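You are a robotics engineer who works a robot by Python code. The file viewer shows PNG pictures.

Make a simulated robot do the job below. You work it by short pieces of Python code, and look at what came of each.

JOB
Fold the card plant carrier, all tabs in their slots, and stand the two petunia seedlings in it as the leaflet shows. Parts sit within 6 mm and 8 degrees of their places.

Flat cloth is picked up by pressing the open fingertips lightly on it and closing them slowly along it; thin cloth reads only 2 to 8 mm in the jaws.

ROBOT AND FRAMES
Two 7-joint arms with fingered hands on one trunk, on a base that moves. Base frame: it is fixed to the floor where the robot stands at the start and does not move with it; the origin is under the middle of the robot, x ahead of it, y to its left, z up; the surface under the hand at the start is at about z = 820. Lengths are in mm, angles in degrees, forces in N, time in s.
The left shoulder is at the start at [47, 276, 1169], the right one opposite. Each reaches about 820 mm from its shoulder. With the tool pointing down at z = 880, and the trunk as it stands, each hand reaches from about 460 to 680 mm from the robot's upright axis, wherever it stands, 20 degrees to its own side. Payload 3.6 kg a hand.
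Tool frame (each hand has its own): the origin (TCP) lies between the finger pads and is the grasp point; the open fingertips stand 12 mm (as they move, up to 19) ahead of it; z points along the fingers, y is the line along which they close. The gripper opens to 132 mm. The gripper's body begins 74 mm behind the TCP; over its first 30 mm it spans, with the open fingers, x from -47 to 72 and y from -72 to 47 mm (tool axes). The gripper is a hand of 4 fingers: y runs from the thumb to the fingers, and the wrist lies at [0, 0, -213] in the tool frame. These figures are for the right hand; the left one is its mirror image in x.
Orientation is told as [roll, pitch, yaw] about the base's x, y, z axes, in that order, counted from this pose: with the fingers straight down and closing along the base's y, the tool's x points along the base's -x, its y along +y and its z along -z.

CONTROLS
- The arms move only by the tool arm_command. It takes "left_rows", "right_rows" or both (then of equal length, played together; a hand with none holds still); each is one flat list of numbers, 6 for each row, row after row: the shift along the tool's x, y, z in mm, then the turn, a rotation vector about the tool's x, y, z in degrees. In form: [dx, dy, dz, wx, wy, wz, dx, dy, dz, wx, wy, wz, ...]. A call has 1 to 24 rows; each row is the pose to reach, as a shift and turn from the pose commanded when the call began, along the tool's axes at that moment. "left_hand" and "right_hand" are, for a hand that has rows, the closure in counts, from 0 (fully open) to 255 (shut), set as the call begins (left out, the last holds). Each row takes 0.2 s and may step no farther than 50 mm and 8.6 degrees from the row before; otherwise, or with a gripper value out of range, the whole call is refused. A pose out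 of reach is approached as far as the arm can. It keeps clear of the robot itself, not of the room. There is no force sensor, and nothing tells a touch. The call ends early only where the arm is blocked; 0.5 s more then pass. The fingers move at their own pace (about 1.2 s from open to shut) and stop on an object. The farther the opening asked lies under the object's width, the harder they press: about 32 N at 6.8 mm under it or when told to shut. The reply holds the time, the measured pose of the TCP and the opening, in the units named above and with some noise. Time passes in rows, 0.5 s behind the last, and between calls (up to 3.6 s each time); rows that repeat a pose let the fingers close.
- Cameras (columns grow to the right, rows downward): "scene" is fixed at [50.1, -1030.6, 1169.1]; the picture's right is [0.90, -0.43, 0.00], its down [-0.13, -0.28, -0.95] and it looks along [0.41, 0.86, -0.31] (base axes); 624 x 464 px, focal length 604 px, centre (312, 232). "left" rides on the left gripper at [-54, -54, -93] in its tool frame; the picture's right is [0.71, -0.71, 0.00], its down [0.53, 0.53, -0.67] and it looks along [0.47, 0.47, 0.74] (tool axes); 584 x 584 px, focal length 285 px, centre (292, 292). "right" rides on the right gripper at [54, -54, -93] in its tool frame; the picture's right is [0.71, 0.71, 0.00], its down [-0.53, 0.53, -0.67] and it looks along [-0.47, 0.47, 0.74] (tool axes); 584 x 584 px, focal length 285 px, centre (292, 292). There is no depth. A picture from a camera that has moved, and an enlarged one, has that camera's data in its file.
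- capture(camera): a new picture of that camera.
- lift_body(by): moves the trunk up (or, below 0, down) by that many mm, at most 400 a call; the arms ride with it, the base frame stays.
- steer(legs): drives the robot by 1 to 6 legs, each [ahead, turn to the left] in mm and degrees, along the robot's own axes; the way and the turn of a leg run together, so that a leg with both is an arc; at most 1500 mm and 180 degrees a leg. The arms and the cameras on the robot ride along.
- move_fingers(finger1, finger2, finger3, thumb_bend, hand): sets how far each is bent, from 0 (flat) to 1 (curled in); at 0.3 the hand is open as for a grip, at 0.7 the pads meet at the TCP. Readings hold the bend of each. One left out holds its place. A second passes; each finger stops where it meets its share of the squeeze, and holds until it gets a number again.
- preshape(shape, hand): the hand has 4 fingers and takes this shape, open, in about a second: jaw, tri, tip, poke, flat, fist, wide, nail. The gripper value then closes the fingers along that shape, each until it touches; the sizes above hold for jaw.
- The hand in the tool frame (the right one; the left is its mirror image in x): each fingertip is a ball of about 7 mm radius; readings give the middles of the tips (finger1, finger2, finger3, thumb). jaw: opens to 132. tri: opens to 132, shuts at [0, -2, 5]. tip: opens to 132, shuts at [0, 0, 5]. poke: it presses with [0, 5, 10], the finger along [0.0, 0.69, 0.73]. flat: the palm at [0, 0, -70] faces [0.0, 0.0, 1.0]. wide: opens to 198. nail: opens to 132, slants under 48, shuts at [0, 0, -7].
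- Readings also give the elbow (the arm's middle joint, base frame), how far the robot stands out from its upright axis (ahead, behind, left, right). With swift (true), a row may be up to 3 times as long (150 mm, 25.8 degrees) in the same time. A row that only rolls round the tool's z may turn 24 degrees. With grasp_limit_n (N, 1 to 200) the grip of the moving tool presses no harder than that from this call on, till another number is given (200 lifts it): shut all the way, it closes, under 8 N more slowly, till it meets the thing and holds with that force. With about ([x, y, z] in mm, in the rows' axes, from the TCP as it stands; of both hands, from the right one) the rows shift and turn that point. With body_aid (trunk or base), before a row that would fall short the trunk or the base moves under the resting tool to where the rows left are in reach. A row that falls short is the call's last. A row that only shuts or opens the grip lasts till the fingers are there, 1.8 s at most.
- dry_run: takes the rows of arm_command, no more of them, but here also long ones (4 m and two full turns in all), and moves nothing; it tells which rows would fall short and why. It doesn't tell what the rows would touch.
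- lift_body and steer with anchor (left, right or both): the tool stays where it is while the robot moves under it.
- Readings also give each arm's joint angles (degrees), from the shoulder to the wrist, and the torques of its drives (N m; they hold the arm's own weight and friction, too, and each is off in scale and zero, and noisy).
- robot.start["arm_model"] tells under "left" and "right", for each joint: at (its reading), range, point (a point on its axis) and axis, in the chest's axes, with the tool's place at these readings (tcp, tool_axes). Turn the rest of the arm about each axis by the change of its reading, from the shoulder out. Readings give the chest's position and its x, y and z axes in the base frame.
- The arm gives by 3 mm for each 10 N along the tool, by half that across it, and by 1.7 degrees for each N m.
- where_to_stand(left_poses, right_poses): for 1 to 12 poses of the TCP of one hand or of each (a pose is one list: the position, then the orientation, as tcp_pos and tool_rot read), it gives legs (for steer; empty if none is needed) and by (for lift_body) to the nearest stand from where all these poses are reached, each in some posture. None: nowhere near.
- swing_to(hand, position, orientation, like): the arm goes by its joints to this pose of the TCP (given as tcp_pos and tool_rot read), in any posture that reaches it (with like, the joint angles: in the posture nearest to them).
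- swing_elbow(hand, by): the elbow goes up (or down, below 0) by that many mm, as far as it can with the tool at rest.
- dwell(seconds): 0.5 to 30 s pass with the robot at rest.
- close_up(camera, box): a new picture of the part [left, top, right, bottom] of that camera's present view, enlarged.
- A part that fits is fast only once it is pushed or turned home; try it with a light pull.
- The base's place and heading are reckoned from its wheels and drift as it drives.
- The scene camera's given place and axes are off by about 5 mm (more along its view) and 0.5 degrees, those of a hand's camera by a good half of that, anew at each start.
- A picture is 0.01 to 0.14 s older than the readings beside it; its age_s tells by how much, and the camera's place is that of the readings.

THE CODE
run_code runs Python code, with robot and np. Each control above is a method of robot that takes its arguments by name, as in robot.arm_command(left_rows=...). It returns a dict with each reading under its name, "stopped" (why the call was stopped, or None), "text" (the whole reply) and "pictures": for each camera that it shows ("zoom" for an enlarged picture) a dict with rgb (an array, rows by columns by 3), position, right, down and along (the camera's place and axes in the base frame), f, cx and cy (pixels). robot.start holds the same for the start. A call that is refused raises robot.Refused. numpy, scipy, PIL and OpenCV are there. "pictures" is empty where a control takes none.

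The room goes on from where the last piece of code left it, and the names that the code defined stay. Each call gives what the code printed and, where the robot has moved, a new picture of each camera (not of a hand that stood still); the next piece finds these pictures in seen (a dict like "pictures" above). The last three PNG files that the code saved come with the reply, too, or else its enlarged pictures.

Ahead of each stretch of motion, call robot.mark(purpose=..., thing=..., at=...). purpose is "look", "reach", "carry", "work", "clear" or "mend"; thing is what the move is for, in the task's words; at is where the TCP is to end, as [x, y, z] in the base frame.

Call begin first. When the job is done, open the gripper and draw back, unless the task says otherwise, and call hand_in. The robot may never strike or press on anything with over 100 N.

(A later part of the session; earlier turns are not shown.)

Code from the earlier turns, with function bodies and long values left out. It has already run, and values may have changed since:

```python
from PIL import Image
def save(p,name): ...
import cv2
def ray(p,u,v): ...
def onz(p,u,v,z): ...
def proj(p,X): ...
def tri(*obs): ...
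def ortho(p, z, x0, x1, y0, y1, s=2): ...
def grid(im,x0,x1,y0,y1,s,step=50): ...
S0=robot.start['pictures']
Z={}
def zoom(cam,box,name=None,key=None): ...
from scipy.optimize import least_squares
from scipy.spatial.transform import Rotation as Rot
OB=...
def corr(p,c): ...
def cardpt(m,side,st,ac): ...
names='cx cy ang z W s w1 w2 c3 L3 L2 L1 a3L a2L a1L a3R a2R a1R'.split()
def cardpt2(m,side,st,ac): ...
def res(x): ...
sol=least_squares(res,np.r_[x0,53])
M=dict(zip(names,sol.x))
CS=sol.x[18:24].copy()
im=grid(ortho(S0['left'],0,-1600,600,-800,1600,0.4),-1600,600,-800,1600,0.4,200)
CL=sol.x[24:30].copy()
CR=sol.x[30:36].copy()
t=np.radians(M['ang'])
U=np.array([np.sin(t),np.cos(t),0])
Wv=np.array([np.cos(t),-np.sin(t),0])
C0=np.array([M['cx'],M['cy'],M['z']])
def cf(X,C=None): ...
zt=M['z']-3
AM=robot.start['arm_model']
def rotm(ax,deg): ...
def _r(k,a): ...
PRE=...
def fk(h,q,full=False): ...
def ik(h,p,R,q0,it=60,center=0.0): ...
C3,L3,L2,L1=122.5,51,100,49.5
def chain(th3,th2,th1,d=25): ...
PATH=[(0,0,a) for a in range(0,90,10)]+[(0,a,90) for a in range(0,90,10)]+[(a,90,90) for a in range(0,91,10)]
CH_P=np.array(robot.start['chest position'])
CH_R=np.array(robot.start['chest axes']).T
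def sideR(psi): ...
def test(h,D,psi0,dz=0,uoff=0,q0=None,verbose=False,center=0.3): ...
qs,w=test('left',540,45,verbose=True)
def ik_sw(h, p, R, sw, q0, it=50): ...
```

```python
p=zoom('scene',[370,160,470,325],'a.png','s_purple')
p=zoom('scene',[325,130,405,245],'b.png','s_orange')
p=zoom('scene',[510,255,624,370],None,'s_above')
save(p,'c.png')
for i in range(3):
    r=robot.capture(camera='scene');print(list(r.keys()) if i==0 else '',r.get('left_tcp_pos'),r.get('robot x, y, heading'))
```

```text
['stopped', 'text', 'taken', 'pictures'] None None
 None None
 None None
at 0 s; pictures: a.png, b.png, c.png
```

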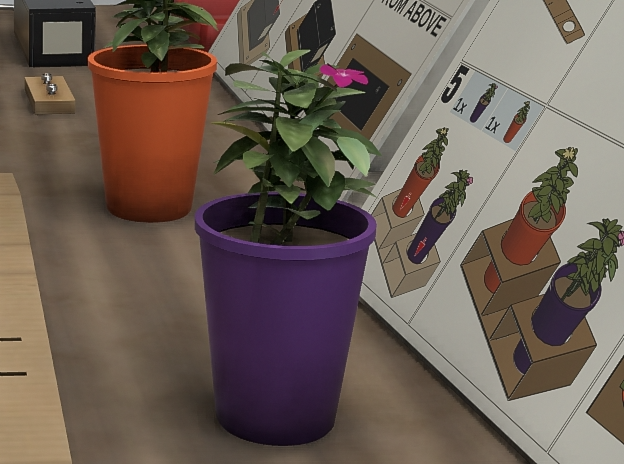

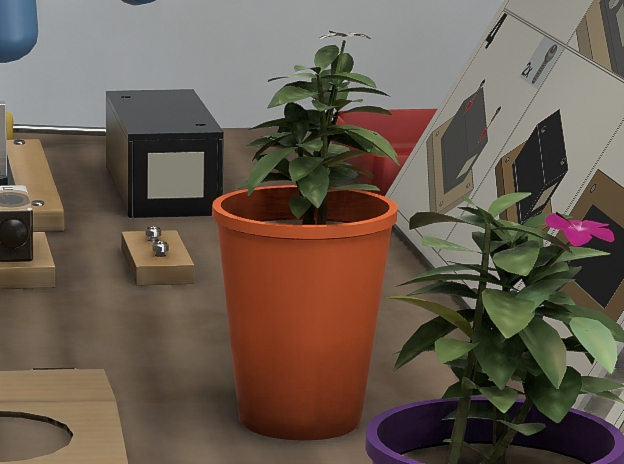

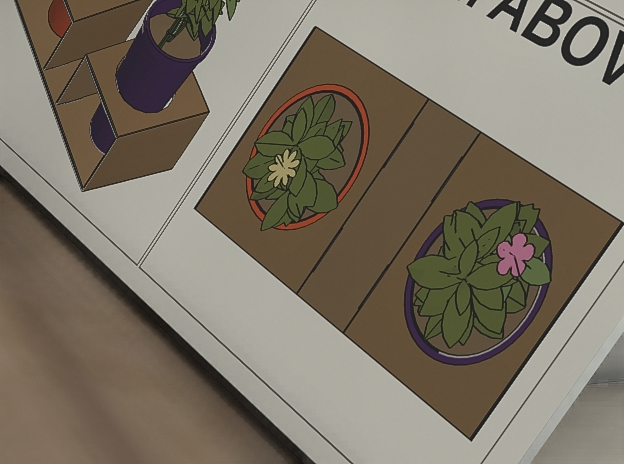

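```python
src=np.float32([[317,27],[624,222],[472,440],[194,208]]);s=4
dst=np.float32([[0,0],[248*s,0],[248*s,116.6*s],[0,116.6*s]])
H=cv2.getPerspectiveTransform(src,dst);Image.fromarray(cv2.warpPerspective(np.asarray(Z['s_above']['rgb']).astype('uint8'),H,(248*s,int(116.6*s)),flags=cv2.INTER_CUBIC)).save('a.png')
zt=M['z']-3
def potfit(p,rimL,rimR,botL,botR,botF):
    f=onz(p,*botF,zt);l=onz(p,*botL,zt);r=onz(p,*botR,zt);rb=np.linalg.norm(l-r)/2
    d=f-p['position'];d[2]=0;d/=np.linalg.norm(d);c=f+d*rb
    def on(uv):
        o,dd=ray(p,*uv);return o+dd*((c-o)@d)/(dd@d)
    a,b=on(rimL),on(rimR);return c,rb,(a+b)/2,np.linalg.norm(a-b)/2,on
cp=potfit(corr(Z['s_purple'],CS),(195,219),(377,222),(218,419),(336,421),(277,445));print(cp[:4],'flower',cp[4]((344,75)),'top',cp[4]((300,50)))
co=potfit(corr(Z['s_orange'],CS),(212,204),(397,207),(239,418),(362,420),(300,440));print(co[:4],'flower',co[4]((345,35)))
zoom('right',[240,335,340,435],'b.png','r_orange');zoom('right',[130,195,240,305],'c.png','r_purple')
```

```text
(array([ 477.5, -410.8,  816.1]), np.float64(27.83231786093959), array([ 476.1, -409.9,  915.6]), np.float64(41.03527235087348)) flower [ 494.5 -422.6  984.8] top [ 478.3 -411.4  995.3]
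(array([ 579.7, -105.6,  816.1]), np.float64(27.992702126223584), array([ 579. , -105.2,  916.3]), np.float64(40.84312668003581)) flower [ 592.6 -113.   992.2]
at 0 s; pictures: a.png, b.png, c.png
```

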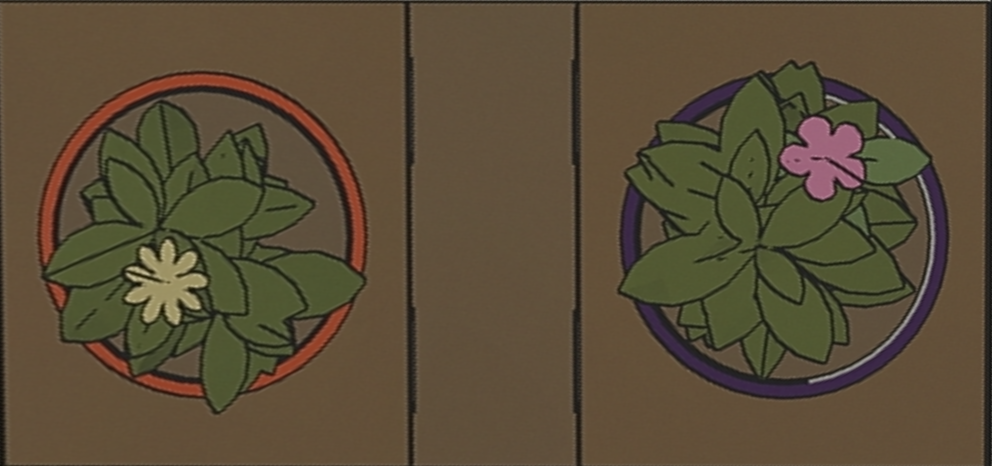

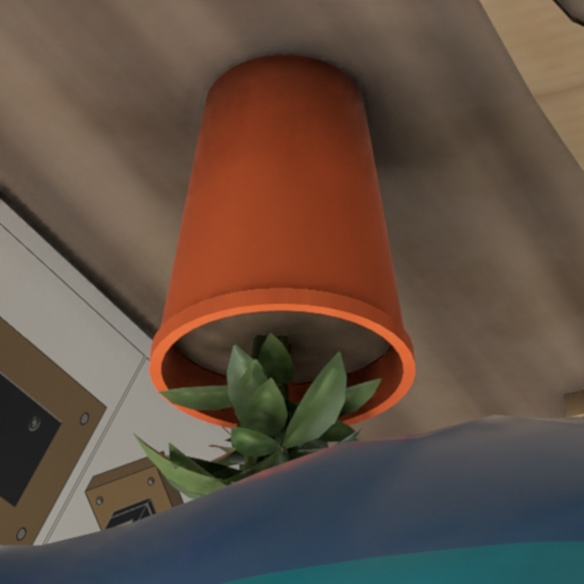

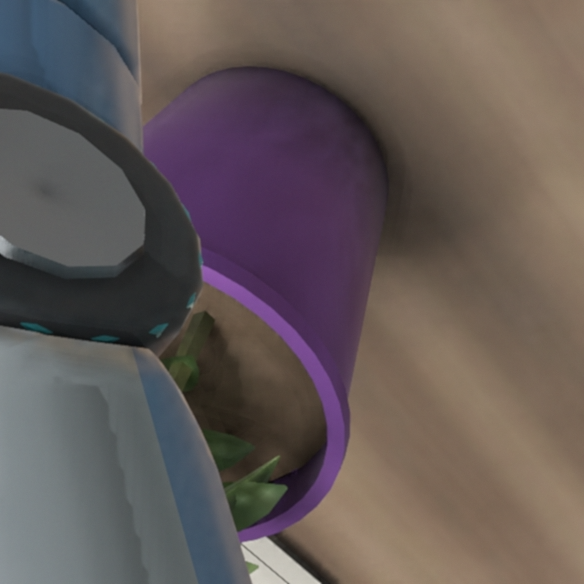

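```python
HD=-19.7
n=np.array([np.cos(np.radians(HD)),np.sin(np.radians(HD)),0]);ul=np.array([-n[1],n[0],0])
edge0=C0-82.5*Wv
goal=(edge0@n-525)*n+(C0@ul)*ul;print(goal)
def drive(legs,x=0,y=0,h=0):
    for a,t in legs:
        for i in range(100):
            hh=np.radians(h+t*(i+.5)/100);x+=a/100*np.cos(hh);y+=a/100*np.sin(hh)
        h+=t
    return np.array([x,y,h])
mk=lambda v:[[-60,v[0]],[v[1],0],[-25,HD-v[0]]]
v=least_squares(lambda v:drive(mk(v))[:2]-goal[:2],[25,-150]).x;legs=[[round(float(a),1),round(float(b),1)] for a,b in mk(v)];print(legs,drive(legs))
def show(r,keys=('clock','stopped','left_tcp_pos','left_tool_rot','left_finger_gap','left_joint angles','left_elbow','right_tcp_pos','right_tool_rot','right_finger_gap','right_joint angles','right_elbow','robot x, y, heading','chest position')):
    for k in keys:
        if k in r: print(k,r[k])
robot.mark(purpose='reach',thing='card plant carrier',at=[float(x) for x in C0])
r=robot.steer(legs=legs);print(r['text']);LAST=r
```

```text
[-215.3  -76.1   -0. ]
[[-60.0, 25.0], [-146.6, 0.0], [-25.0, -44.7]] [-215.3  -76.   -19.7]
clock: 5.4
left_tcp_pos: [171.2, -237.2, 1020.6]
left_tool_rot: [0.0, 0.0, -19.5]
left_finger_gap: 132.1
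left_shape: jaw
left_bend: [0.3, 0.3, 0.3, 0.3]
left_fingertips: [[-73.5, -0.7, 5.3], [-0.1, 73.2, 5.7], [73.3, 0.6, 5.1], [0.3, -72.8, 4.6]]
left_joint angles: [93.6, 14.4, -61.5, 80.1, -91.0, 101.2, -6.1]
left_joint torques: [13.48, 3.68, 7.15, -0.13, -0.05, -0.21, 0.08]
left_elbow: [206.8, 46.0, 1179.4]
right_tcp_pos: [-61.9, -513.8, 1069.7]
right_tool_rot: [0.1, -0.1, -19.4]
right_finger_gap: 132.0
right_shape: jaw
right_bend: [0.3, 0.3, 0.3, 0.3]
right_fingertips: [[72.0, -0.9, 5.2], [-0.2, 72.0, 5.3], [-72.3, 0.1, 4.9], [0.5, -73.2, 4.8]]
right_joint angles: [31.3, 105.0, -7.4, 130.9, -64.1, 95.7, 136.8]
right_joint torques: [4.71, 8.08, 4.13, -2.11, -0.08, -0.11, -0.05]
right_elbow: [-330.2, -621.4, 1241.2]
trunk travel left (down, up): [-425.0, 251.0]
robot x, y, heading: [-204.2, -49.6, -19.3]
stands out: [496.0, 261.0, 346.0, 653.0]
chest position: [-196.7, -53.5, 1147.7]
chest axes: [[0.9424, -0.3332, -0.029], [0.3333, 0.9428, 0.0001], [0.0273, -0.0098, 0.9996]]
at 5 s; pictures: scene, right, left
```

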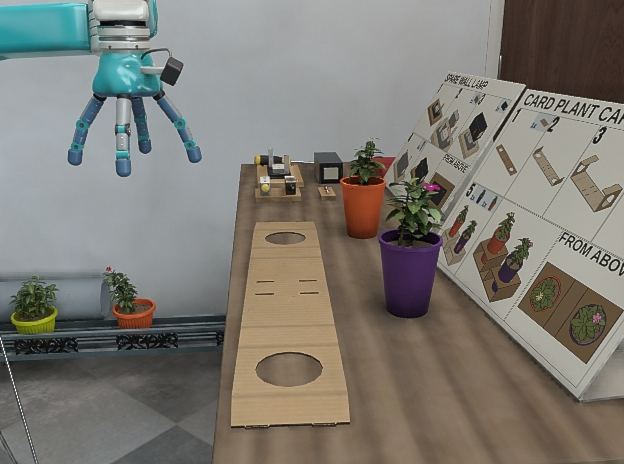

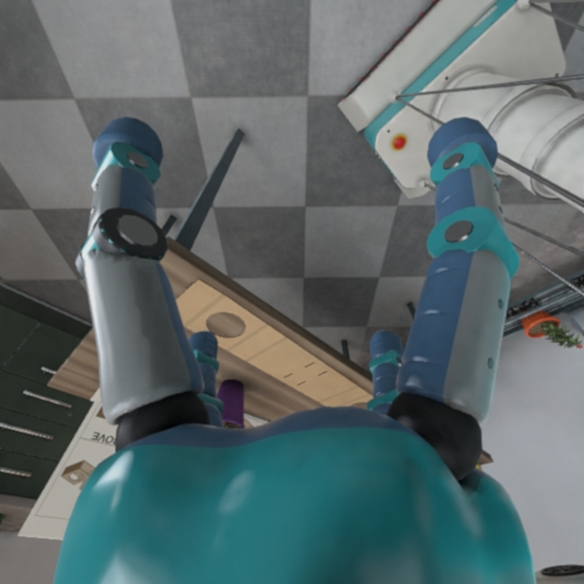

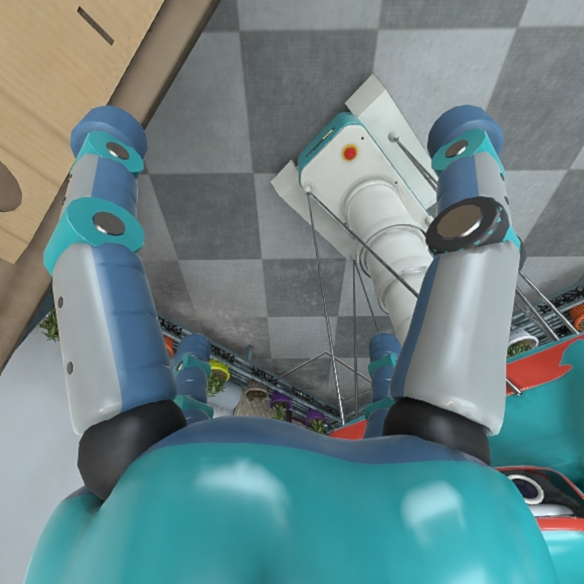

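```python
R_DOWN=np.diag([-1.,1,-1])
def rpy2R(r): return Rot.from_euler('xyz',r,degrees=True).as_matrix()@R_DOWN
def R2rpy(R): return Rot.from_matrix(R@R_DOWN.T).as_euler('xyz',degrees=True)
def pose(r,h): return np.array(r[h+'_tcp_pos']),rpy2R(r[h+'_tool_rot'])
print(pose(LAST,'left')[1].round(3).tolist(), np.array(LAST['chest axes']).T@fk('left',LAST['left_joint angles'])[1])
def camR(p): return np.array([p['right'],p['down'],p['along']],float).T
def corrc(p,c):
    # correction given in the camera's own axes
    R=camR(p);q=dict(p);q['position']=np.array(p['position'])+R@c[:3]
    R2=R@Rot.from_rotvec(np.radians(c[3:6])).as_matrix();q['right'],q['down'],q['along']=R2.T;return q
CC={h:np.r_[camR(S0[h]).T@c[:3],camR(S0[h]).T@c[3:]] for h,c in(('left',CL),('right',CR),('scene',CS))}
def cardlines(C,ang,thL=(0,0,0),thR=(0,0,0)):
    # C: centre of the base's upper face
    t=np.radians(ang);U=np.array([np.sin(t),np.cos(t),0]);W=np.array([np.cos(t),-np.sin(t),0]);Zz=np.array([0,0,1.]);L=[]
    P=lambda u,w,z:C+U*u+W*w+Zz*z
    L+=[[P(-C3,w,0),P(C3,w,0)] for w in(-58.3,58.3)]
    for s,th in((1,thL),(-1,thR)):
        for k in(1,-1): L.append([P(s*20.1,k*18.25,0),P(s*24.8,k*18.25,0),P(s*24.8,k*44.25,0),P(s*20.1,k*44.25,0),P(s*20.1,k*18.25,0)])
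        e,phi,(c3,c2,c1)=chain(*th,d=L1);tb=chain(*th,d=L1+3)[0];a=np.radians(np.cumsum(th))
        for (A,B,wa,wb),an in zip(((c3,c2,58.3,58.3),(c2,c1,58.3,58.3),(c1,e,58.3,55.4)),a):
            o=1.5*np.array([-np.sin(an),np.cos(an)])-[0,1.5];A=A+o;B=B+o
            L.append([P(s*A[0],wa,A[1]),P(s*B[0],wb,B[1]),P(s*B[0],-wb,B[1]),P(s*A[0],-wa,A[1]),P(s*A[0],wa,A[1])])
        e=e+o;tb=tb+o
        for k in(1,-1): L.append([P(s*e[0],k*19.1,e[1]),P(s*tb[0],k*21,tb[1]),P(s*tb[0],k*41.7,tb[1]),P(s*e[0],k*43.4,e[1])])
        o=1.5*np.array([-np.sin(a[1]),np.cos(a[1])])-[0,1.5];mc=(c2+c1)/2+o;dd=(c1-c2)/L2
        L.append([P(s*(mc+dd*36.5*np.cos(x))[0],36.5*np.sin(x),(mc+dd*36.5*np.cos(x))[1]) for x in np.linspace(0,2*np.pi,25)])
    return L
def overlay(p,L,name,sc=1.5,col=(255,0,0)):
    im=cv2.resize(np.asarray(p['rgb']).astype('uint8'),None,fx=sc,fy=sc,interpolation=cv2.INTER_CUBIC)
    for l in L:
        l=np.array(l)
        for A,B in zip(l[:-1],l[1:]):
            X=np.linspace(A,B,8);X=X[(X-p['position'])@p['along']>20]
            if len(X)>1: cv2.polylines(im,[np.int32((proj(p,X)*sc-0.5)*16)],False,col,1,cv2.LINE_AA,4)
    Image.fromarray(im).save(name)
S1=dict(seen)
overlay(corrc(zoom('left',[0,0,280,280],key='l1'),CC['left']),cardlines(C0,M['ang']),'a.png')
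overlay(corrc(zoom('right',[150,230,390,470],key='r1'),CC['right']),cardlines(C0,M['ang']),'b.png')
overlay(corrc(zoom('scene',[200,205,420,440]),CC['scene']),cardlines(C0,M['ang']),'c.png')
```

```text
[[-0.943, 0.334, 0.0], [0.334, 0.943, 0.0], [0.0, 0.0, -1.0]] [[-0.9  0.3  0. ]
 [ 0.3  0.9 -0. ]
 [-0.  -0.  -1. ]]
at 5 s; pictures: a.png, b.png, c.png
```

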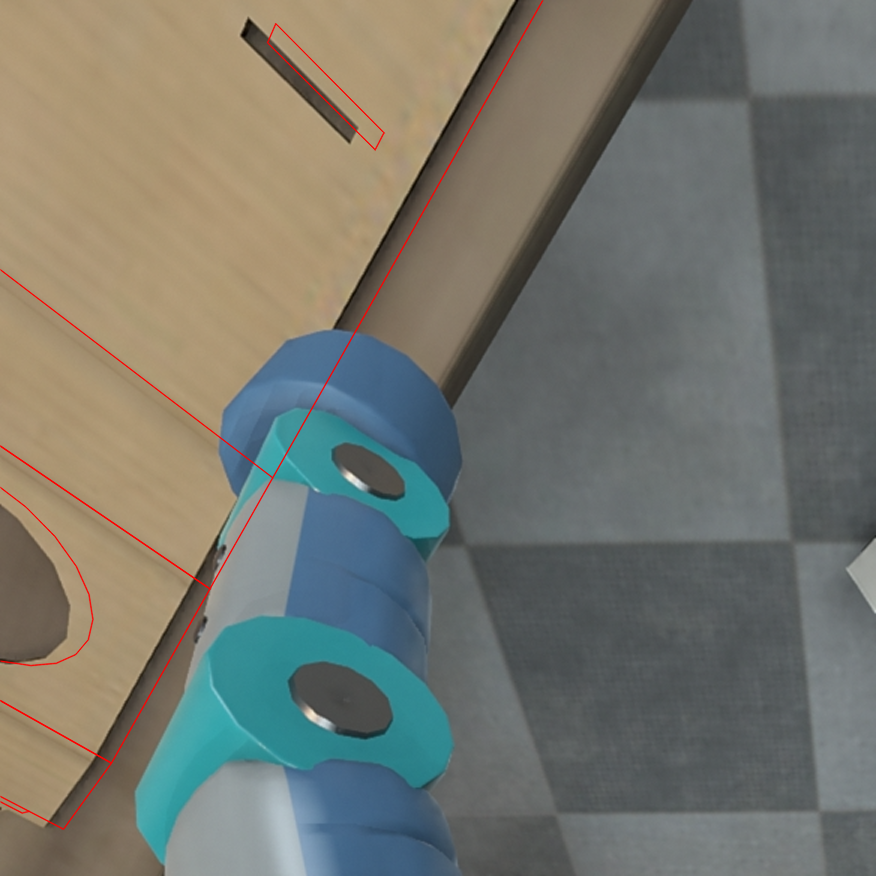

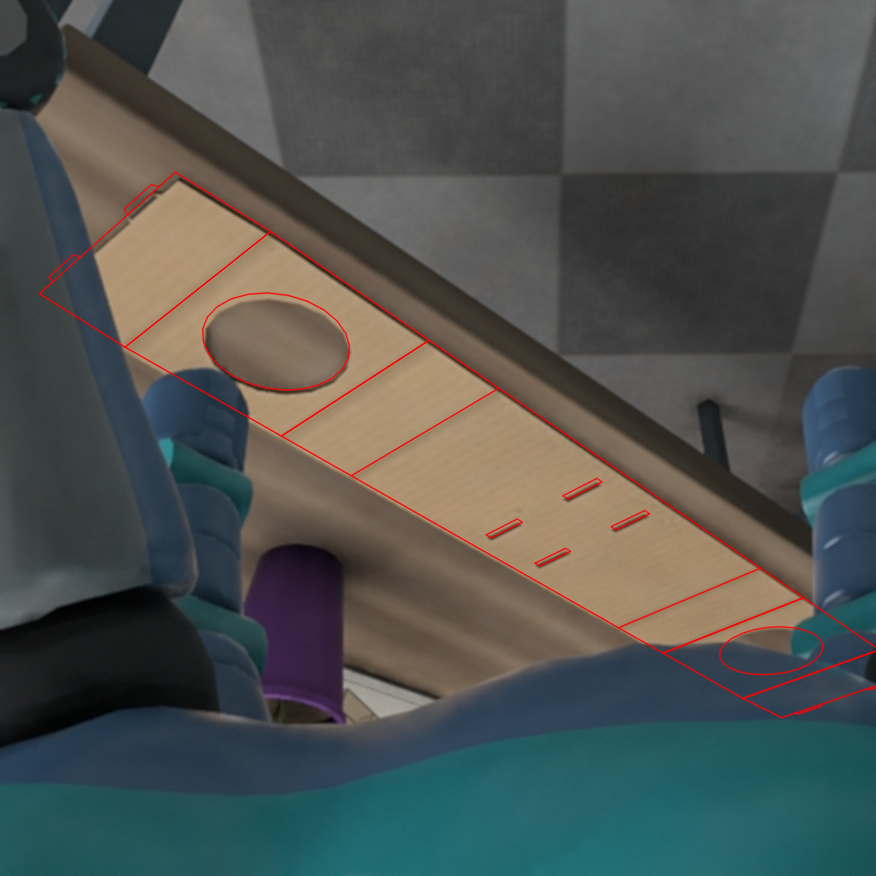

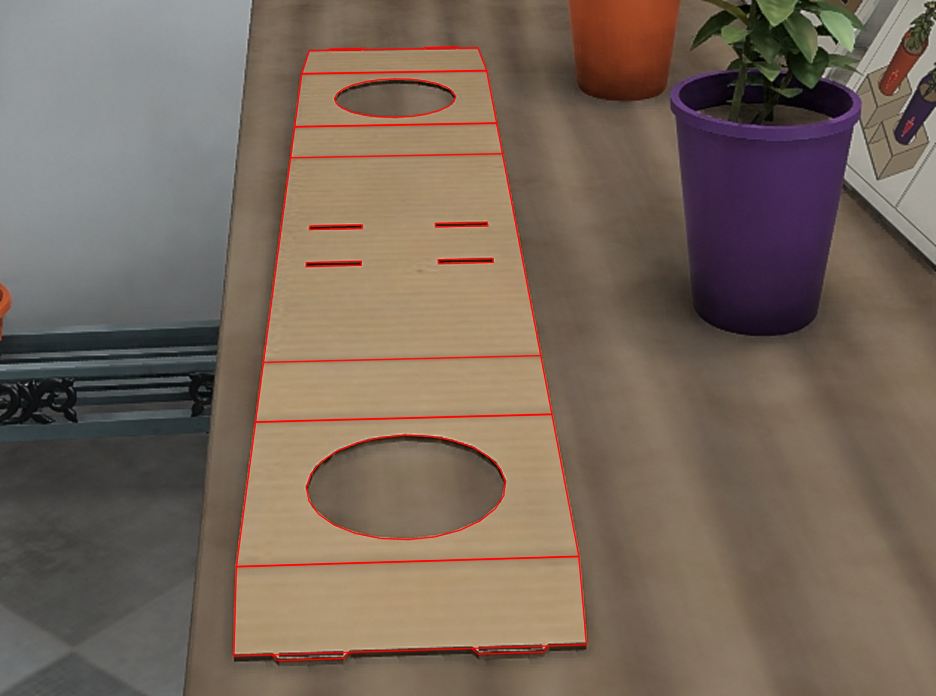

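```python
ez=np.array([0,0,1.])
TR=np.array([n,ul,ez]).T
T0=edge0+5*n; T0[2]=816.5; T0=T0+ul*((C0-T0)@ul)   # table edge, at the card's middle, on the table top
def Wp(w,u,z): return T0+TR@np.array([w,u,z],float)
def Tp(X): return (np.array(X)-T0)@TR
SG={'left':1,'right':-1}
def HR(h,phi=0,pitch=0,yaw=0):
    # phi: fold roll; pitch down; yaw toward the middle
    s=SG[h];return TR@rotm([0,0,1],-s*yaw)@rotm([0,1,0],pitch)@sideR(s*(-45+phi))
def chest(r): return np.array(r['chest position']),np.array(r['chest axes']).T
def tochest(p,R,r=None):
    cp,cR=chest(r or LAST);return cR.T@(p-cp),cR.T@R
for h in SG: print(h,Tp(pose(LAST,h)[0]))
print('card',Tp(C0+5*n),'chest',Tp(chest(LAST)[0]))
QT={}
for h in SG:
    s=SG[h];q=np.array([0,25,-22,100,-75,-25,144.])
    for pit,w,z in((0,-19,1.5),(0,-45,1.5),(15,0,30),(35,30,28),(35,78+s*12,28),(35,60+s*12,90)):
        q,c=ik_sw(h,*tochest(Wp(w,s*298,z),HR(h,0,pit)),35,q);print(h,pit,q,round(c,4))
    QT[h]=q
    q0=np.array(LAST[h+'_joint angles']);cp_,cR=chest(LAST)
    for a in np.linspace(0,1,9):
        p,R=fk(h,q0+(q-q0)*a);print('   ',Tp(cp_+cR@p),(TR.T@cR@R[:,2]).round(2).tolist())
```

```text
left [-111.8  -21.4  204.1]
right [-238.  -360.4  253.2]
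card [82.4 -0.   2.6] chest [-520.1   27.5  331.2]
left 0 [ -0.1  25.3 -28.2 101.  -73.9 -30.  141. ] 0.0
left 0 [ -4.   26.3 -29.  104.9 -75.5 -31.  141.4] 0.0
left 15 [  5.1  27.1 -24.1 111.9 -24.2 -41.9  96.8] 0.0
left 35 [ 17.4  26.9 -20.1 109.    3.3 -64.5  79.3] 0.0
left 35 [ 26.3  25.1 -19.8  95.1   5.9 -59.6  77.4] 0.0
left 35 [ 27.9  27.4 -17.2 105.8   9.3 -71.2  76.5] 0.0
    [-111.3  -21.3  205.8] [0.0, -0.0, -1.0]
    [-153.4  -91.4  218.9] [-0.27, -0.47, -0.84]
    [-161.3 -132.3  283.7] [-0.36, -0.83, -0.43]
    [-118.5 -126.4  360.9] [-0.21, -0.98, 0.05]
    [-36.  -71.2 406.7] [0.15, -0.91, 0.39]
    [ 54.4  20.3 393.4] [0.57, -0.68, 0.46]
    [116.3 125.7 319.5] [0.89, -0.39, 0.25]
    [124.3 223.  207. ] [0.98, -0.14, -0.15]
    [ 72. 298.  90.] [0.82, -0.0, -0.57]
right 0 [ -4.7  24.7 -16.8 100.5 -77.6 -18.7 144.8] 0.0
right 0 [ -9.1  24.8 -16.6 104.4 -79.8 -18.7 145.8] 0.0
right 15 [  0.3  27.6 -13.4 111.5 -12.6 -34.5  85.3] 0.0
right 35 [ 13.3  29.2 -11.4 108.6  10.6 -60.7  71.1] 0.0
right 35 [ 19.   28.7 -12.1 100.6  11.8 -58.4  70.3] 0.0
right 35 [ 20.4  31.2  -9.  111.   15.2 -69.9  70.4] 0.0
    [-239.  -360.2  255.7] [0.0, 0.0, -1.0]
    [-204.3 -260.1  261.7] [0.07, 0.51, -0.86]
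    [-166.7 -190.5  313.5] [0.15, 0.86, -0.48]
    [-116.4 -172.5  379.1] [0.3, 0.95, -0.02]
    [ -52.6 -203.8  419.5] [0.53, 0.79, 0.33]
    [  13.8 -261.3  405.5] [0.77, 0.47, 0.43]
    [  64.2 -311.7  330.5] [0.96, 0.16, 0.24]
    [  79.1 -327.3  213.4] [0.99, -0.01, -0.15]
    [  48. -298.   90.] [0.82, -0.0, -0.57]
at 5 s; pictures: none, as the robot has not moved
```

```python
CMD={}
def fl(x): return [round(float(v),3) for v in x]
def swing(h,p,R,like=None):
    global LAST
    kw=dict(hand=h,position=fl(p),orientation=fl(R2rpy(R)))
    if like is not None: kw['like']=fl(like)
    r=robot.swing_to(**kw);LAST=r;CMD[h]=(np.array(p,float),R.copy());return r
def rep(r=None,hands=('left','right')):
    r=r or LAST
    print('t',r.get('clock'),'stopped',r.get('stopped'),'chest',Tp(r['chest position']))
    for h in hands:
        p,R=pose(r,h);s=''
        if h in CMD: s=f" err {(p-CMD[h][0])@TR} rot {np.degrees(Rot.from_matrix(R@CMD[h][1].T).as_rotvec())@TR}"
        print(h,'T',Tp(p),s,'gap',r[h+'_finger_gap'],'q',r[h+'_joint angles'],'\n    tips',r[h+'_fingertips'],'tau',r[h+'_joint torques'])
for h in('left','right'):
    s=SG[h];p=Wp(60+s*12,s*298,90)
    robot.mark(purpose='reach',thing='card plant carrier, '+h+' end flap',at=fl(p))
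    r=swing(h,p,HR(h,0,35),QT[h])
    if r['stopped']: print(r['text']);break
rep()
```

```text
t 15.5 stopped None chest [-519.8   27.6  331.2]
left T [ 72.  298.2  90.1]  err [0.  0.2 0.1] rot [-0.   0.1 -0.2] gap 132.1 q [29.4, 32.0, -21.3, 106.1, 11.5, -70.5, 81.6] 
    tips [[-73.5, -0.7, 5.3], [-0.1, 73.2, 5.7], [73.3, 0.6, 5.1], [0.3, -72.8, 4.6]] tau [10.8, 4.38, 5.44, 2.96, -0.24, 0.39, 0.12]
right T [  47.4 -297.4   90.5]  err [-0.6  0.6  0.5] rot [ 0.1 -0.1  0.1] gap 132.1 q [23.0, 42.2, -18.2, 111.6, 18.4, -66.8, 82.6] 
    tips [[72.0, -0.9, 5.2], [-0.2, 72.0, 5.3], [-72.3, 0.1, 4.9], [0.5, -73.2, 4.8]] tau [10.12, 6.41, 4.57, 3.27, -0.27, 0.33, -0.06]
at 16 s; pictures: scene, right, left
```

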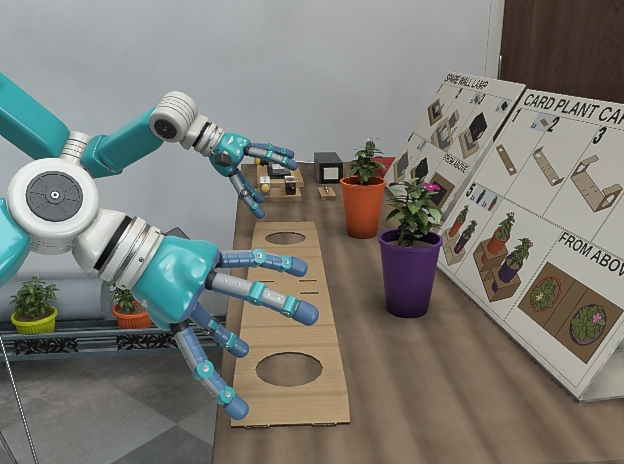

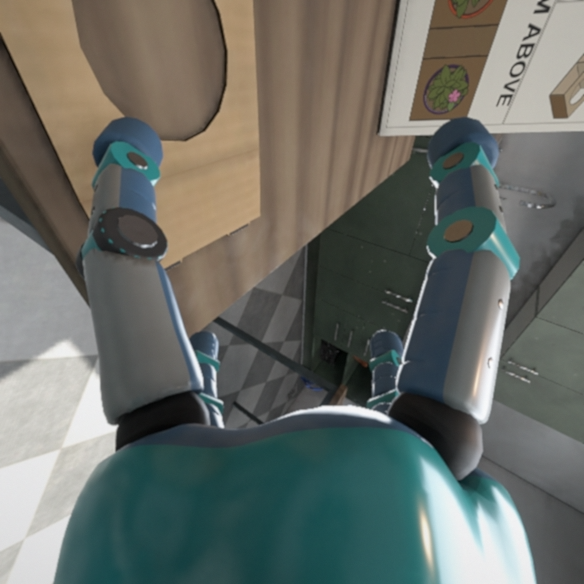

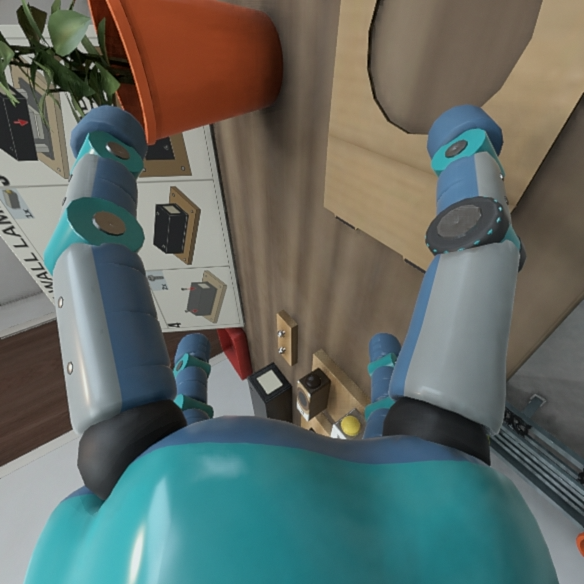

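```python
S2=dict(seen)
zoom('left',[300,0,584,284],'a.png','l2')
zoom('right',[0,0,292,292],'b.png','r2')
zoom('right',[370,0,584,214],'c.png','r2leaf')
```

```text
at 16 s; pictures: a.png, b.png, c.png
```

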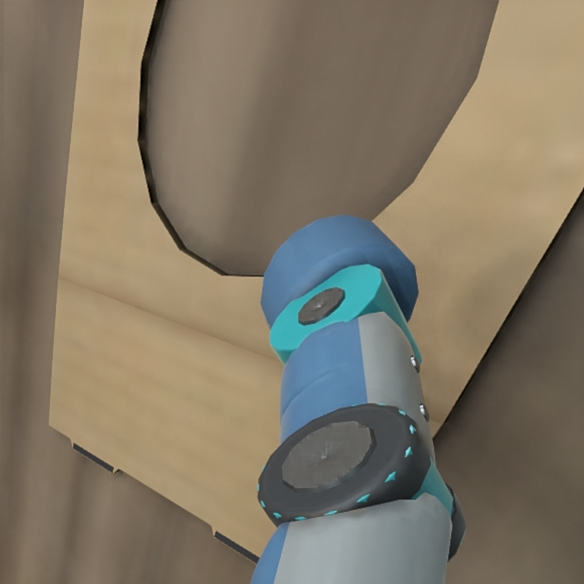

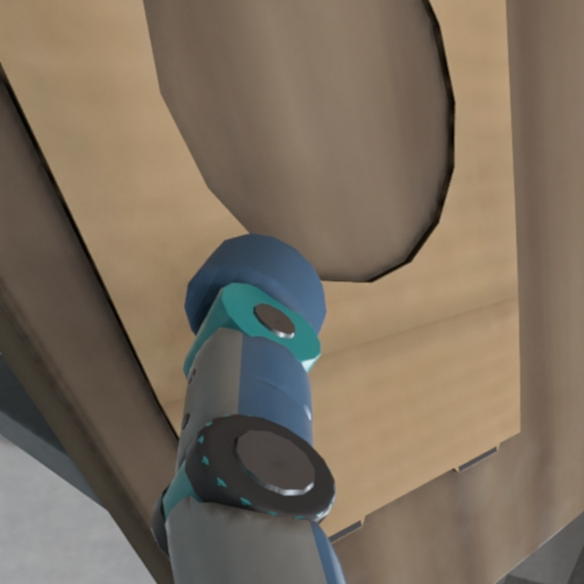

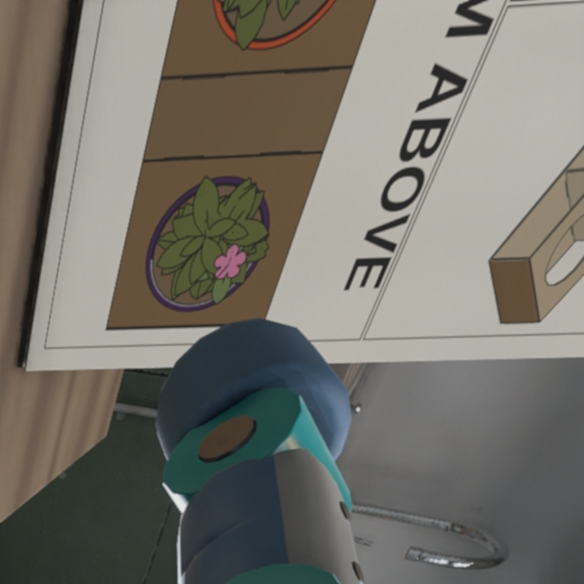

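```python
OB2=[('l1',1,'s','n1',245/1.5,26.5/1.5,1),('l1',1,'s','n2',354/1.5,135/1.5,1),('l1',1,'e','N',46/1.5,826/1.5,1.5),
('r1',-1,'e','N',178/1.5,179/1.5,1.5),('r1',-1,'s','n2',600.5/1.5,483/1.5,1.5),('r1',-1,'s','f2',487.5/1.5,538/1.5,1.5),('r1',1,'s','n2',648/1.5,514/1.5,1.5),('r1',1,'s','f2',535.5/1.5,566/1.5,1.5),
('l2',1,'e','F',50,424,1),('l2',1,'c1','F',57,277,3),('r2',-1,'e','F',520,431,1),('r2',-1,'c1','F',518,296,3)]
HOLE=[('l2',1,uv) for uv in[(139,139),(150,202),(181,249),(223,276),(413,183),(477,78)]]+[('r2',-1,uv) for uv in[(454,103),(453,164),(438,222),(411,262),(372,282),(209,187),(161,92)]]+[('l_mid',1,uv) for uv in[(240,104),(240,343),(141,230),(339,230)]]
LINE=[('l2',1,(82,0)),('l2',-1,(583,187)),('l2',-1,(470,378)),('r2',1,(506,0)),('r2',-1,(0,62)),('r2',-1,(120,315))]
CN={'l':'left','r':'right','s':'scene'}
def move_cam(p,d):
    # reckoned -> start frame
    R=rotm([0,0,1],d[2]) if d[2] else np.eye(3);q=dict(p);c=np.array([-204.,-50,0]);q['position']=R@(p['position']-c)+c+[d[0],d[1],0]
    for k in('right','down','along'):q[k]=R@p[k]
    return q
POST={'l1','r1','l2','r2'}
def res(x):
    m=dict(zip(names[:12],x));m.update({k:0 for k in names[12:]});m['We']=x[12];Rh=x[13];d=x[14:17]
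    C={'s':x[17:23],'l':x[23:29],'r':x[29:35]};pe=x[35:].reshape(-1,6);r=[]
    keys=['l0','r0','l1','r1','l2','r2']
    def cam(k):
        p=corrc(Z[k],C[k[0]])
        if k[0]!='s': p=corrc(p,pe[keys.index(k if k in POST else k[0]+'0')])
        return move_cam(p,d) if k in POST else p
    cams={k:cam(k) for k in set([o[0] for o in OB+OB2])}
    for o in OB+OB2:
        k,side,st,ac,u,v=o[:6];w=o[6] if len(o)>6 else (1.0 if st in('e','s') else 2.0)
        r+=list((proj(cams[k],cardpt2(m,side,st,ac))[0]-[u,v])/w)
    t=np.radians(m['ang']);U_=np.array([np.sin(t),np.cos(t),0]);W_=np.array([np.cos(t),-np.sin(t),0]);c=np.array([m['cx'],m['cy'],m['z']])
    for k,s,uv in HOLE: r.append((np.linalg.norm(onz(cams[k],*uv,m['z'])-c-U_*s*(m['c3']+m['L3']+m['L2']/2))-Rh)/0.3)
    for k,s,uv in LINE: r.append(((onz(cams[k],*uv,m['z'])-c)@W_-s*m['W'])/0.3)
    r+=list(C['s']/[4,4,7,.5,.5,.5])+list(C['l']/[2.5,2.5,3,.3,.3,.3])+list(C['r']/[2.5,2.5,3,.3,.3,.3])+[(m['z']-823)/8]+list(d/[8,8,1])+list((pe/[.4,.4,.4,.1,.1,.1]).ravel())
    return np.array(r)
xi=np.r_[sol.x[:12],55.4,36.5,0,0,0,CC['scene'],CC['left'],CC['right'],np.zeros(36)]
s2=least_squares(res,xi);sd=np.sqrt(np.diag(np.linalg.inv(s2.jac.T@s2.jac)))
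for nme,v,s in zip(names[:12]+['We','Rh','dx','dy','dth'],s2.x,sd):print(nme,round(v,2),'+-',round(s,2))
print(s2.x[17:35].reshape(3,6).round(2).tolist(),sd[17:35].reshape(3,6).round(2).tolist(),np.sqrt(np.mean(s2.fun**2)),np.abs(s2.fun).max())
```

```text
cx 355.21 +- 0.96
cy -280.82 +- 0.76
ang 22.04 +- 0.11
z 823.93 +- 1.07
W 57.75 +- 0.18
s 22.23 +- 0.15
w1 18.08 +- 0.12
w2 43.81 +- 0.15
c3 121.39 +- 0.42
L3 50.53 +- 0.43
L2 98.83 +- 0.47
L1 48.12 +- 0.32
We 54.78 +- 0.17
Rh 36.09 +- 0.13
dx -1.96 +- 1.07
dy -0.64 +- 1.59
dth 0.03 +- 0.12
[[-3.5, 0.65, 15.69, 0.26, -0.62, -0.11], [0.46, 0.33, -0.07, -0.1, -0.03, 0.26], [0.03, 1.32, -7.06, -0.26, -0.15, -0.03]] [[1.79, 1.24, 2.17, 0.05, 0.11, 0.09], [0.92, 1.63, 0.83, 0.17, 0.12, 0.13], [1.1, 0.87, 1.24, 0.11, 0.16, 0.16]] 0.59609912771593 2.3532232569573504
at 16 s; pictures: none, as the robot has not moved
```

```python
CC={'scene':s2.x[17:23].copy(),'left':s2.x[23:29].copy(),'right':s2.x[29:35].copy()};DR=s2.x[14:17].copy()
def cam(p,name):
    q=corrc(p,CC[name])
    if name=='scene': q['position']=q['position']-[DR[0],DR[1],0]
    return q
ZT=820.5
C0=np.array([s2.x[0]-DR[0],s2.x[1]-DR[1],ZT+3]);ANG=s2.x[2]
E=[]
for k,uv in [('l_mid',(245,488)),('l_mid',(550,350)),('l_slot',(584,309)),('l_slot',(236,466)),('r_near',(411,0)),('r_near',(583,560)),('r_far',(418,0)),('r_far',(560,470))]:
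    E.append(Tp(onz(corrc(Z[k],CC[CN[k[0]]]),*uv,ZT)-[DR[0],DR[1],0]))
E=np.array(E);pf=np.polyfit(E[:,1],E[:,0],1);print(E,pf.round(4).tolist(),Tp(C0))
HD=HD-np.degrees(pf[0]);e0=Wp(pf[1],0,0)
n=np.array([np.cos(np.radians(HD)),np.sin(np.radians(HD)),0]);ul=np.array([-n[1],n[0],0]);TR=np.array([n,ul,ez]).T
T0=e0+ul*((C0-e0)@ul);T0[2]=ZT;print(HD,T0,Tp(C0))
from scipy.spatial.transform import Slerp
def interp(a,b,N,ease=True):
    sl=Slerp([0,1],Rot.from_matrix([a[1],b[1]]));out=[]
    for i in range(1,N+1):
        t=i/N
        if ease: t=0.5*t+0.5*(3*t*t-2*t**3)
        out.append((a[0]+(b[0]-a[0])*t,sl(t).as_matrix()))
    return out
def rows(h,P):
    p0,R0=CMD[h];o=[]
    for p,R in P: o+=list(R0.T@(p-p0))+list(np.degrees(Rot.from_matrix(R0.T@R).as_rotvec()))
    return fl(o)
def go(paths,grip=None,dry=False,**kw):
    global LAST
    N=max(len(v) for v in paths.values());paths={h:list(v)+[v[-1]]*(N-len(v)) for h,v in paths.items()}
    a={h+'_rows':rows(h,v) for h,v in paths.items()}
    if dry: return robot.dry_run(**a)
    for h,g in (grip or {}).items(): a[h+'_hand']=int(g)
    r=robot.arm_command(**a,**kw);LAST=r
    for h,v in paths.items():
        CMD[h]=(np.array(v[-1][0]),np.array(v[-1][1]))
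    if r['stopped']: print('STOPPED',r['text'])
    return r
C3,L3,L2,L1=121.8,50.7,99.3,48.8
t=np.radians(ANG);U=np.array([np.sin(t),np.cos(t),0]);Wv=np.array([np.cos(t),-np.sin(t),0])
UF=C3+L3+L2+25
P={}
for h,s in SG.items():
    tip=C0+U*s*UF-8*Wv
    p=tip+6.1*n+ez*(24.4-0.5);P[h]=interp(CMD[h],(p,HR(h,0,35)),8);print(h,Tp(p))
print(go(P,dry=True)['text'])
robot.mark(purpose='reach',thing='card plant carrier, end flaps',at=fl(P['right'][-1][0]))
r=go(P,{'left':185,'right':185});rep()
```

```text
[[  -4.8  262.5    4. ]
 [  -4.2  124.     4. ]
 [  -4.6   -3.2    4. ]
 [  -4.9   64.     4. ]
 [  -4.8 -207.9    4. ]
 [  -4.5   54.2    4. ]
 [  -4.1  -25.2    4. ]
 [  -2.2  285.5    4. ]] [0.0029, -4.4433] [77.7  0.8  7. ]
-19.863350932412597 [ 279.9 -252.2  820.5] [82.2  0.   3. ]
left [ 91.5 296.9  26.9]
right [  69.  -296.3   26.9]
every row is in reach
left fingertips at the last pose, as now bent (base frame): [[481.0, -64.0, 887.0], [516.0, 33.0, 887.0], [460.0, 53.0, 802.0], [425.0, -44.0, 802.0]]
right fingertips at the last pose, as now bent (base frame): [[293.0, -518.0, 886.0], [258.0, -614.0, 886.0], [203.0, -594.0, 803.0], [238.0, -497.0, 802.0]]
t 17.6 stopped None chest [-516.1   24.3  327.9]
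left T [ 91.8 296.6  26.1]  err [ 0.3 -0.3 -0.8] rot [-0.   0.1 -0. ] gap 34.9 q [27.4, 28.6, -23.2, 96.3, 7.3, -60.0, 81.4] 
    tips [[-13.4, 0.1, 0.4], [0.0, 15.0, 2.0], [13.9, -0.7, 0.5], [0.6, -21.8, 2.8]] tau [11.45, 3.5, 5.41, 3.62, -0.23, 0.36, 0.12]
right T [  67.7 -295.6   27.1]  err [-1.3  0.6  0.2] rot [ 0.   0.1 -0.1] gap 33.1 q [21.5, 37.3, -20.9, 102.3, 12.6, -57.9, 82.1] 
    tips [[4.9, 0.0, -4.0], [0.3, 6.9, -4.5], [-4.9, -0.2, -3.6], [0.2, -10.2, -3.2]] tau [9.72, 5.48, 4.12, 3.63, -0.25, 0.38, -0.06]
at 18 s; pictures: scene, right, left
```

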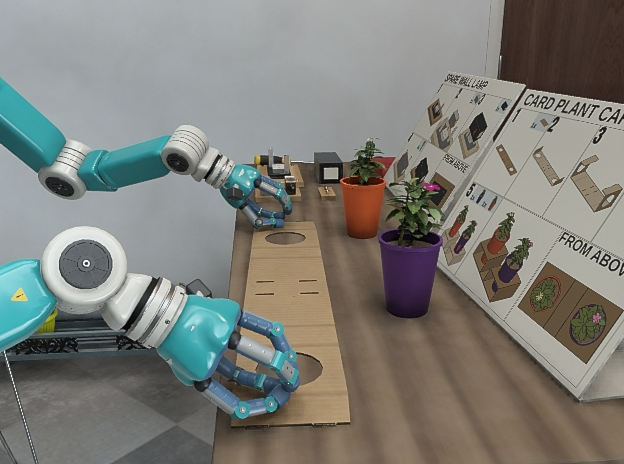

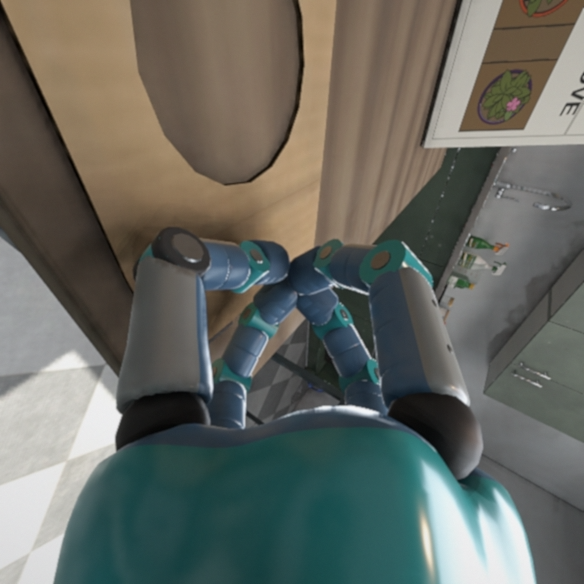

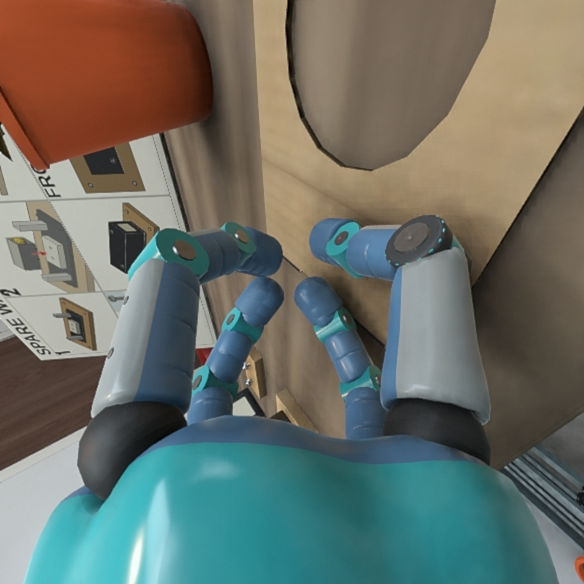

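```python
print(LAST['text'])
zoom('scene',[165,290,335,440],'a.png','s3r')
zoom('scene',[215,160,315,240],'b.png','s3l')
zoom('right',[110,190,440,440],'c.png','r3')
```

```text
clock: 17.6
left_tcp_pos: [467.0, -4.5, 846.6]
left_tool_rot: [45.2, -35.4, -80.0]
left_finger_gap: 34.9
left_shape: jaw
left_bend: [0.68, 0.68, 0.68, 0.59]
left_fingertips: [[-13.4, 0.1, 0.4], [0.0, 15.0, 2.0], [13.9, -0.7, 0.5], [0.6, -21.8, 2.8]]
left_joint angles: [27.4, 28.6, -23.2, 96.3, 7.3, -60.0, 81.4]
left_joint torques: [11.45, 3.5, 5.41, 3.62, -0.23, 0.36, 0.12]
left_elbow: [115.4, 271.0, 912.3]
right_tcp_pos: [243.1, -553.3, 847.6]
right_tool_rot: [45.2, 35.4, -139.8]
right_finger_gap: 33.1
right_shape: jaw
right_bend: [0.74, 0.74, 0.74, 0.61]
right_fingertips: [[4.9, 0.0, -4.0], [0.3, 6.9, -4.5], [-4.9, -0.2, -3.6], [0.2, -10.2, -3.2]]
right_joint angles: [21.5, 37.3, -20.9, 102.3, 12.6, -57.9, 82.1]
right_joint torques: [9.72, 5.48, 4.12, 3.63, -0.25, 0.38, -0.06]
right_elbow: [-201.4, -531.7, 920.3]
left joints allow a turn about the tool's z of: [360.0, -110.0]
right joints allow a turn about the tool's z of: [130.0, -360.0]
trunk travel left (down, up): [-425.0, 251.0]
robot x, y, heading: [-204.2, -49.6, -19.3]
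stands out: [635.0, 259.0, 483.0, 532.0]
chest position: [-197.3, -54.0, 1148.4]
chest axes: [[0.9424, -0.3332, -0.0296], [0.3333, 0.9428, 0.0], [0.0279, -0.0099, 0.9996]]
at 18 s; pictures: a.png, b.png, c.png
```

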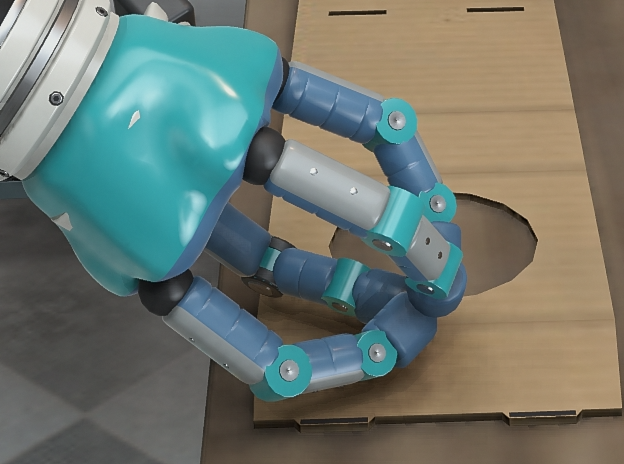

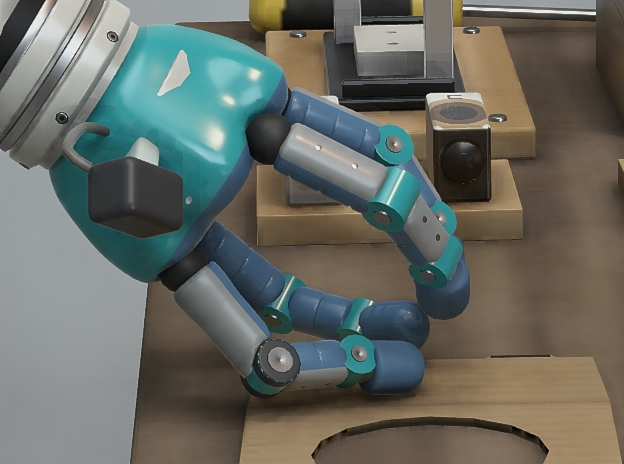

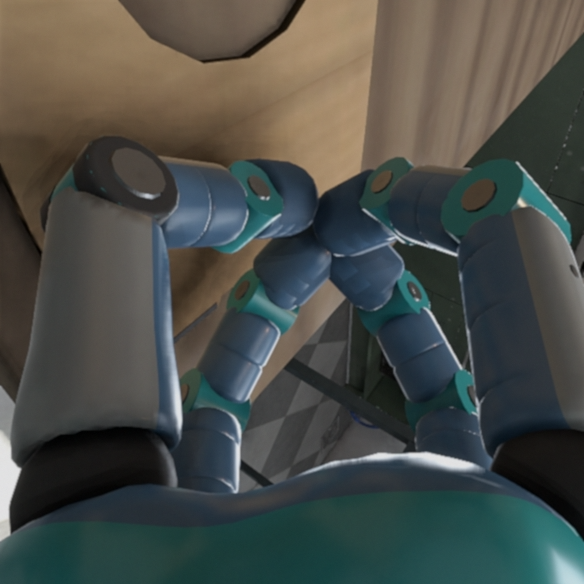

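```python
def onplane(p,uv,X0,N):
    o,d=ray(p,*uv);return o+d*((X0-o)@N)/(d@N)
p0,R0=pose(robot.start,'right');c=corrc(Z['s_hand'],CC['scene'])
print('open finger1',[ (R0.T@(onplane(c,uv,p0,R0[:,1])-p0)) for uv in[(208,148),(141,266),(115,355),(102,405),(102,431),(75,400),(132,400)]])
print('open finger3',[ (R0.T@(onplane(c,uv,p0,R0[:,1])-p0)) for uv in[(418,150),(482,255),(510,333),(519,380),(519,402)]])
p0,R0=pose(LAST,'right');c=cam(Z['s3r'],'scene')
print('now finger3',[ (R0.T@(onplane(c,uv,p0-7*R0[:,1]*-1,R0[:,1])-p0)) for uv in[(165,293),(288,370),(377,353),(418,322)]])
p0,R0=pose(LAST,'left');c=cam(Z['s3l'],'scene')
print('now left thumb',[ (R0.T@(onplane(c,uv,p0+8*R0[:,0]*-1,R0[:,0])-p0)) for uv in[(182,270),(279,359),(359,354),(402,366)]])
r=robot.dwell(seconds=0.5);LAST=r;rep();print(r['left_bend'],r['right_bend'])
```

```text
open finger1 [array([ 36.6,   0. , -72.9]), array([ 60. ,   0. , -37.8]), array([ 69.9,   0. , -10.7]), array([75. ,  0. ,  4.7]), array([75.5,  0. , 12.9]), array([83.5,  0. ,  2.6]), array([65.2,  0. ,  3.8])]
open finger3 [array([-34.7,   0. , -71.4]), array([-57.8,   0. , -37.1]), array([-68.3,   0. , -10.6]), array([-71.8,   0. ,   5.6]), array([-71.9,   0. ,  13.2])]
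now finger3 [array([-36.5,   7. , -76.4]), array([-39.3,   7. , -34. ]), array([-22.7,   7. , -10.8]), array([-8.6,  7. , -2.5])]
now left thumb [array([ -8. , -39.9, -76.8]), array([ -8. , -48.4, -36.8]), array([ -8. , -31.2, -14.6]), array([ -8. , -26.3,  -0.4])]
t 18.1 stopped None chest [-516.3   24.3  327.9]
left T [ 92.9 296.6  27.7]  err [ 1.3 -0.2  0.8] rot [-0.   0.1 -0. ] gap 35.3 q [27.5, 28.6, -23.2, 96.3, 7.3, -60.0, 81.4] 
    tips [[-24.2, 1.2, 4.2], [0.9, 23.5, 5.2], [23.3, -0.6, 4.7], [0.0, -25.5, 5.1]] tau [10.94, 3.98, 5.15, 3.58, -0.17, 0.29, 0.12]
right T [  67.6 -295.7   27.5]  err [-1.4  0.6  0.6] rot [ 0.   0.1 -0.1] gap 36.7 q [21.5, 37.3, -20.9, 102.3, 12.7, -57.9, 82.1] 
    tips [[23.9, 0.5, 4.8], [0.2, 23.7, 5.5], [-24.5, -0.3, 5.0], [-0.4, -24.1, 5.5]] tau [10.18, 5.74, 4.27, 3.68, -0.25, 0.37, -0.04]
[0.6, 0.6, 0.6, 0.59] [0.6, 0.6, 0.6, 0.59]
at 18 s; pictures: scene, right
```

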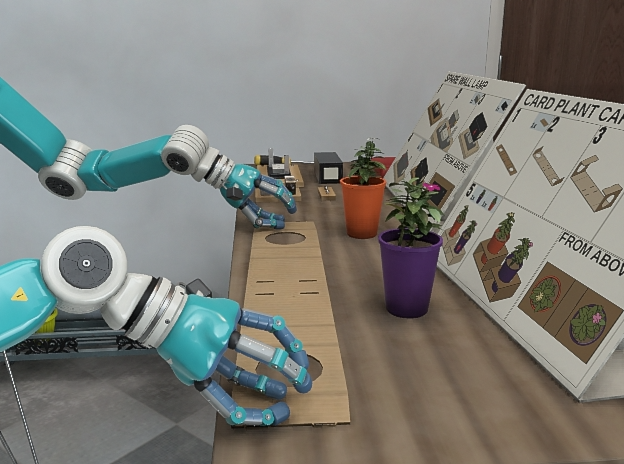

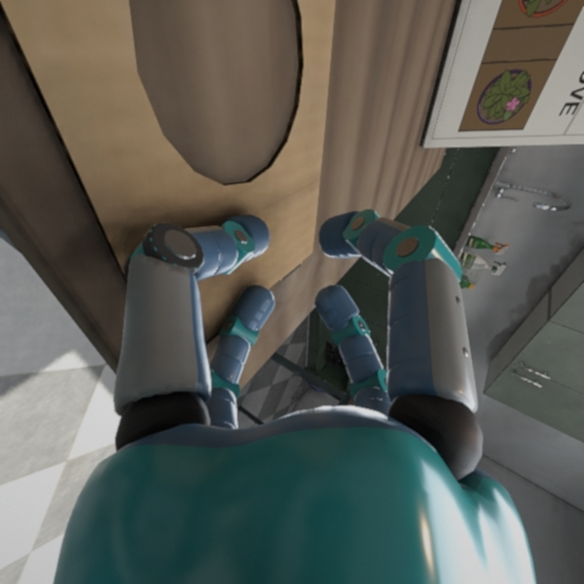

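```python
zoom('scene',[190,350,330,440],'a.png','s4r')
zoom('scene',[230,185,310,240],'b.png','s4l')
zoom('left',[230,170,500,440],'c.png','l4')
def tips(r,h):
    p,R=pose(r,h);return np.array([Tp(p+R@np.array(t)) for t in r[h+'_fingertips']])
for h in SG: print(tips(LAST,h))
p0,R0=CMD['right'];c=cam(Z['s4r'],'scene')
```

```text
[[106.6 280.4  40. ]
 [106.3 313.9  37.8]
 [ 87.  312.7  11.2]
 [ 86.7 278.6  10. ]]
[[  81.5 -279.1   38.9]
 [  81.8 -312.3   38.2]
 [  61.6 -312.8   10.3]
 [  62.2 -278.9   10.2]]
at 18 s; pictures: a.png, b.png, c.png
```

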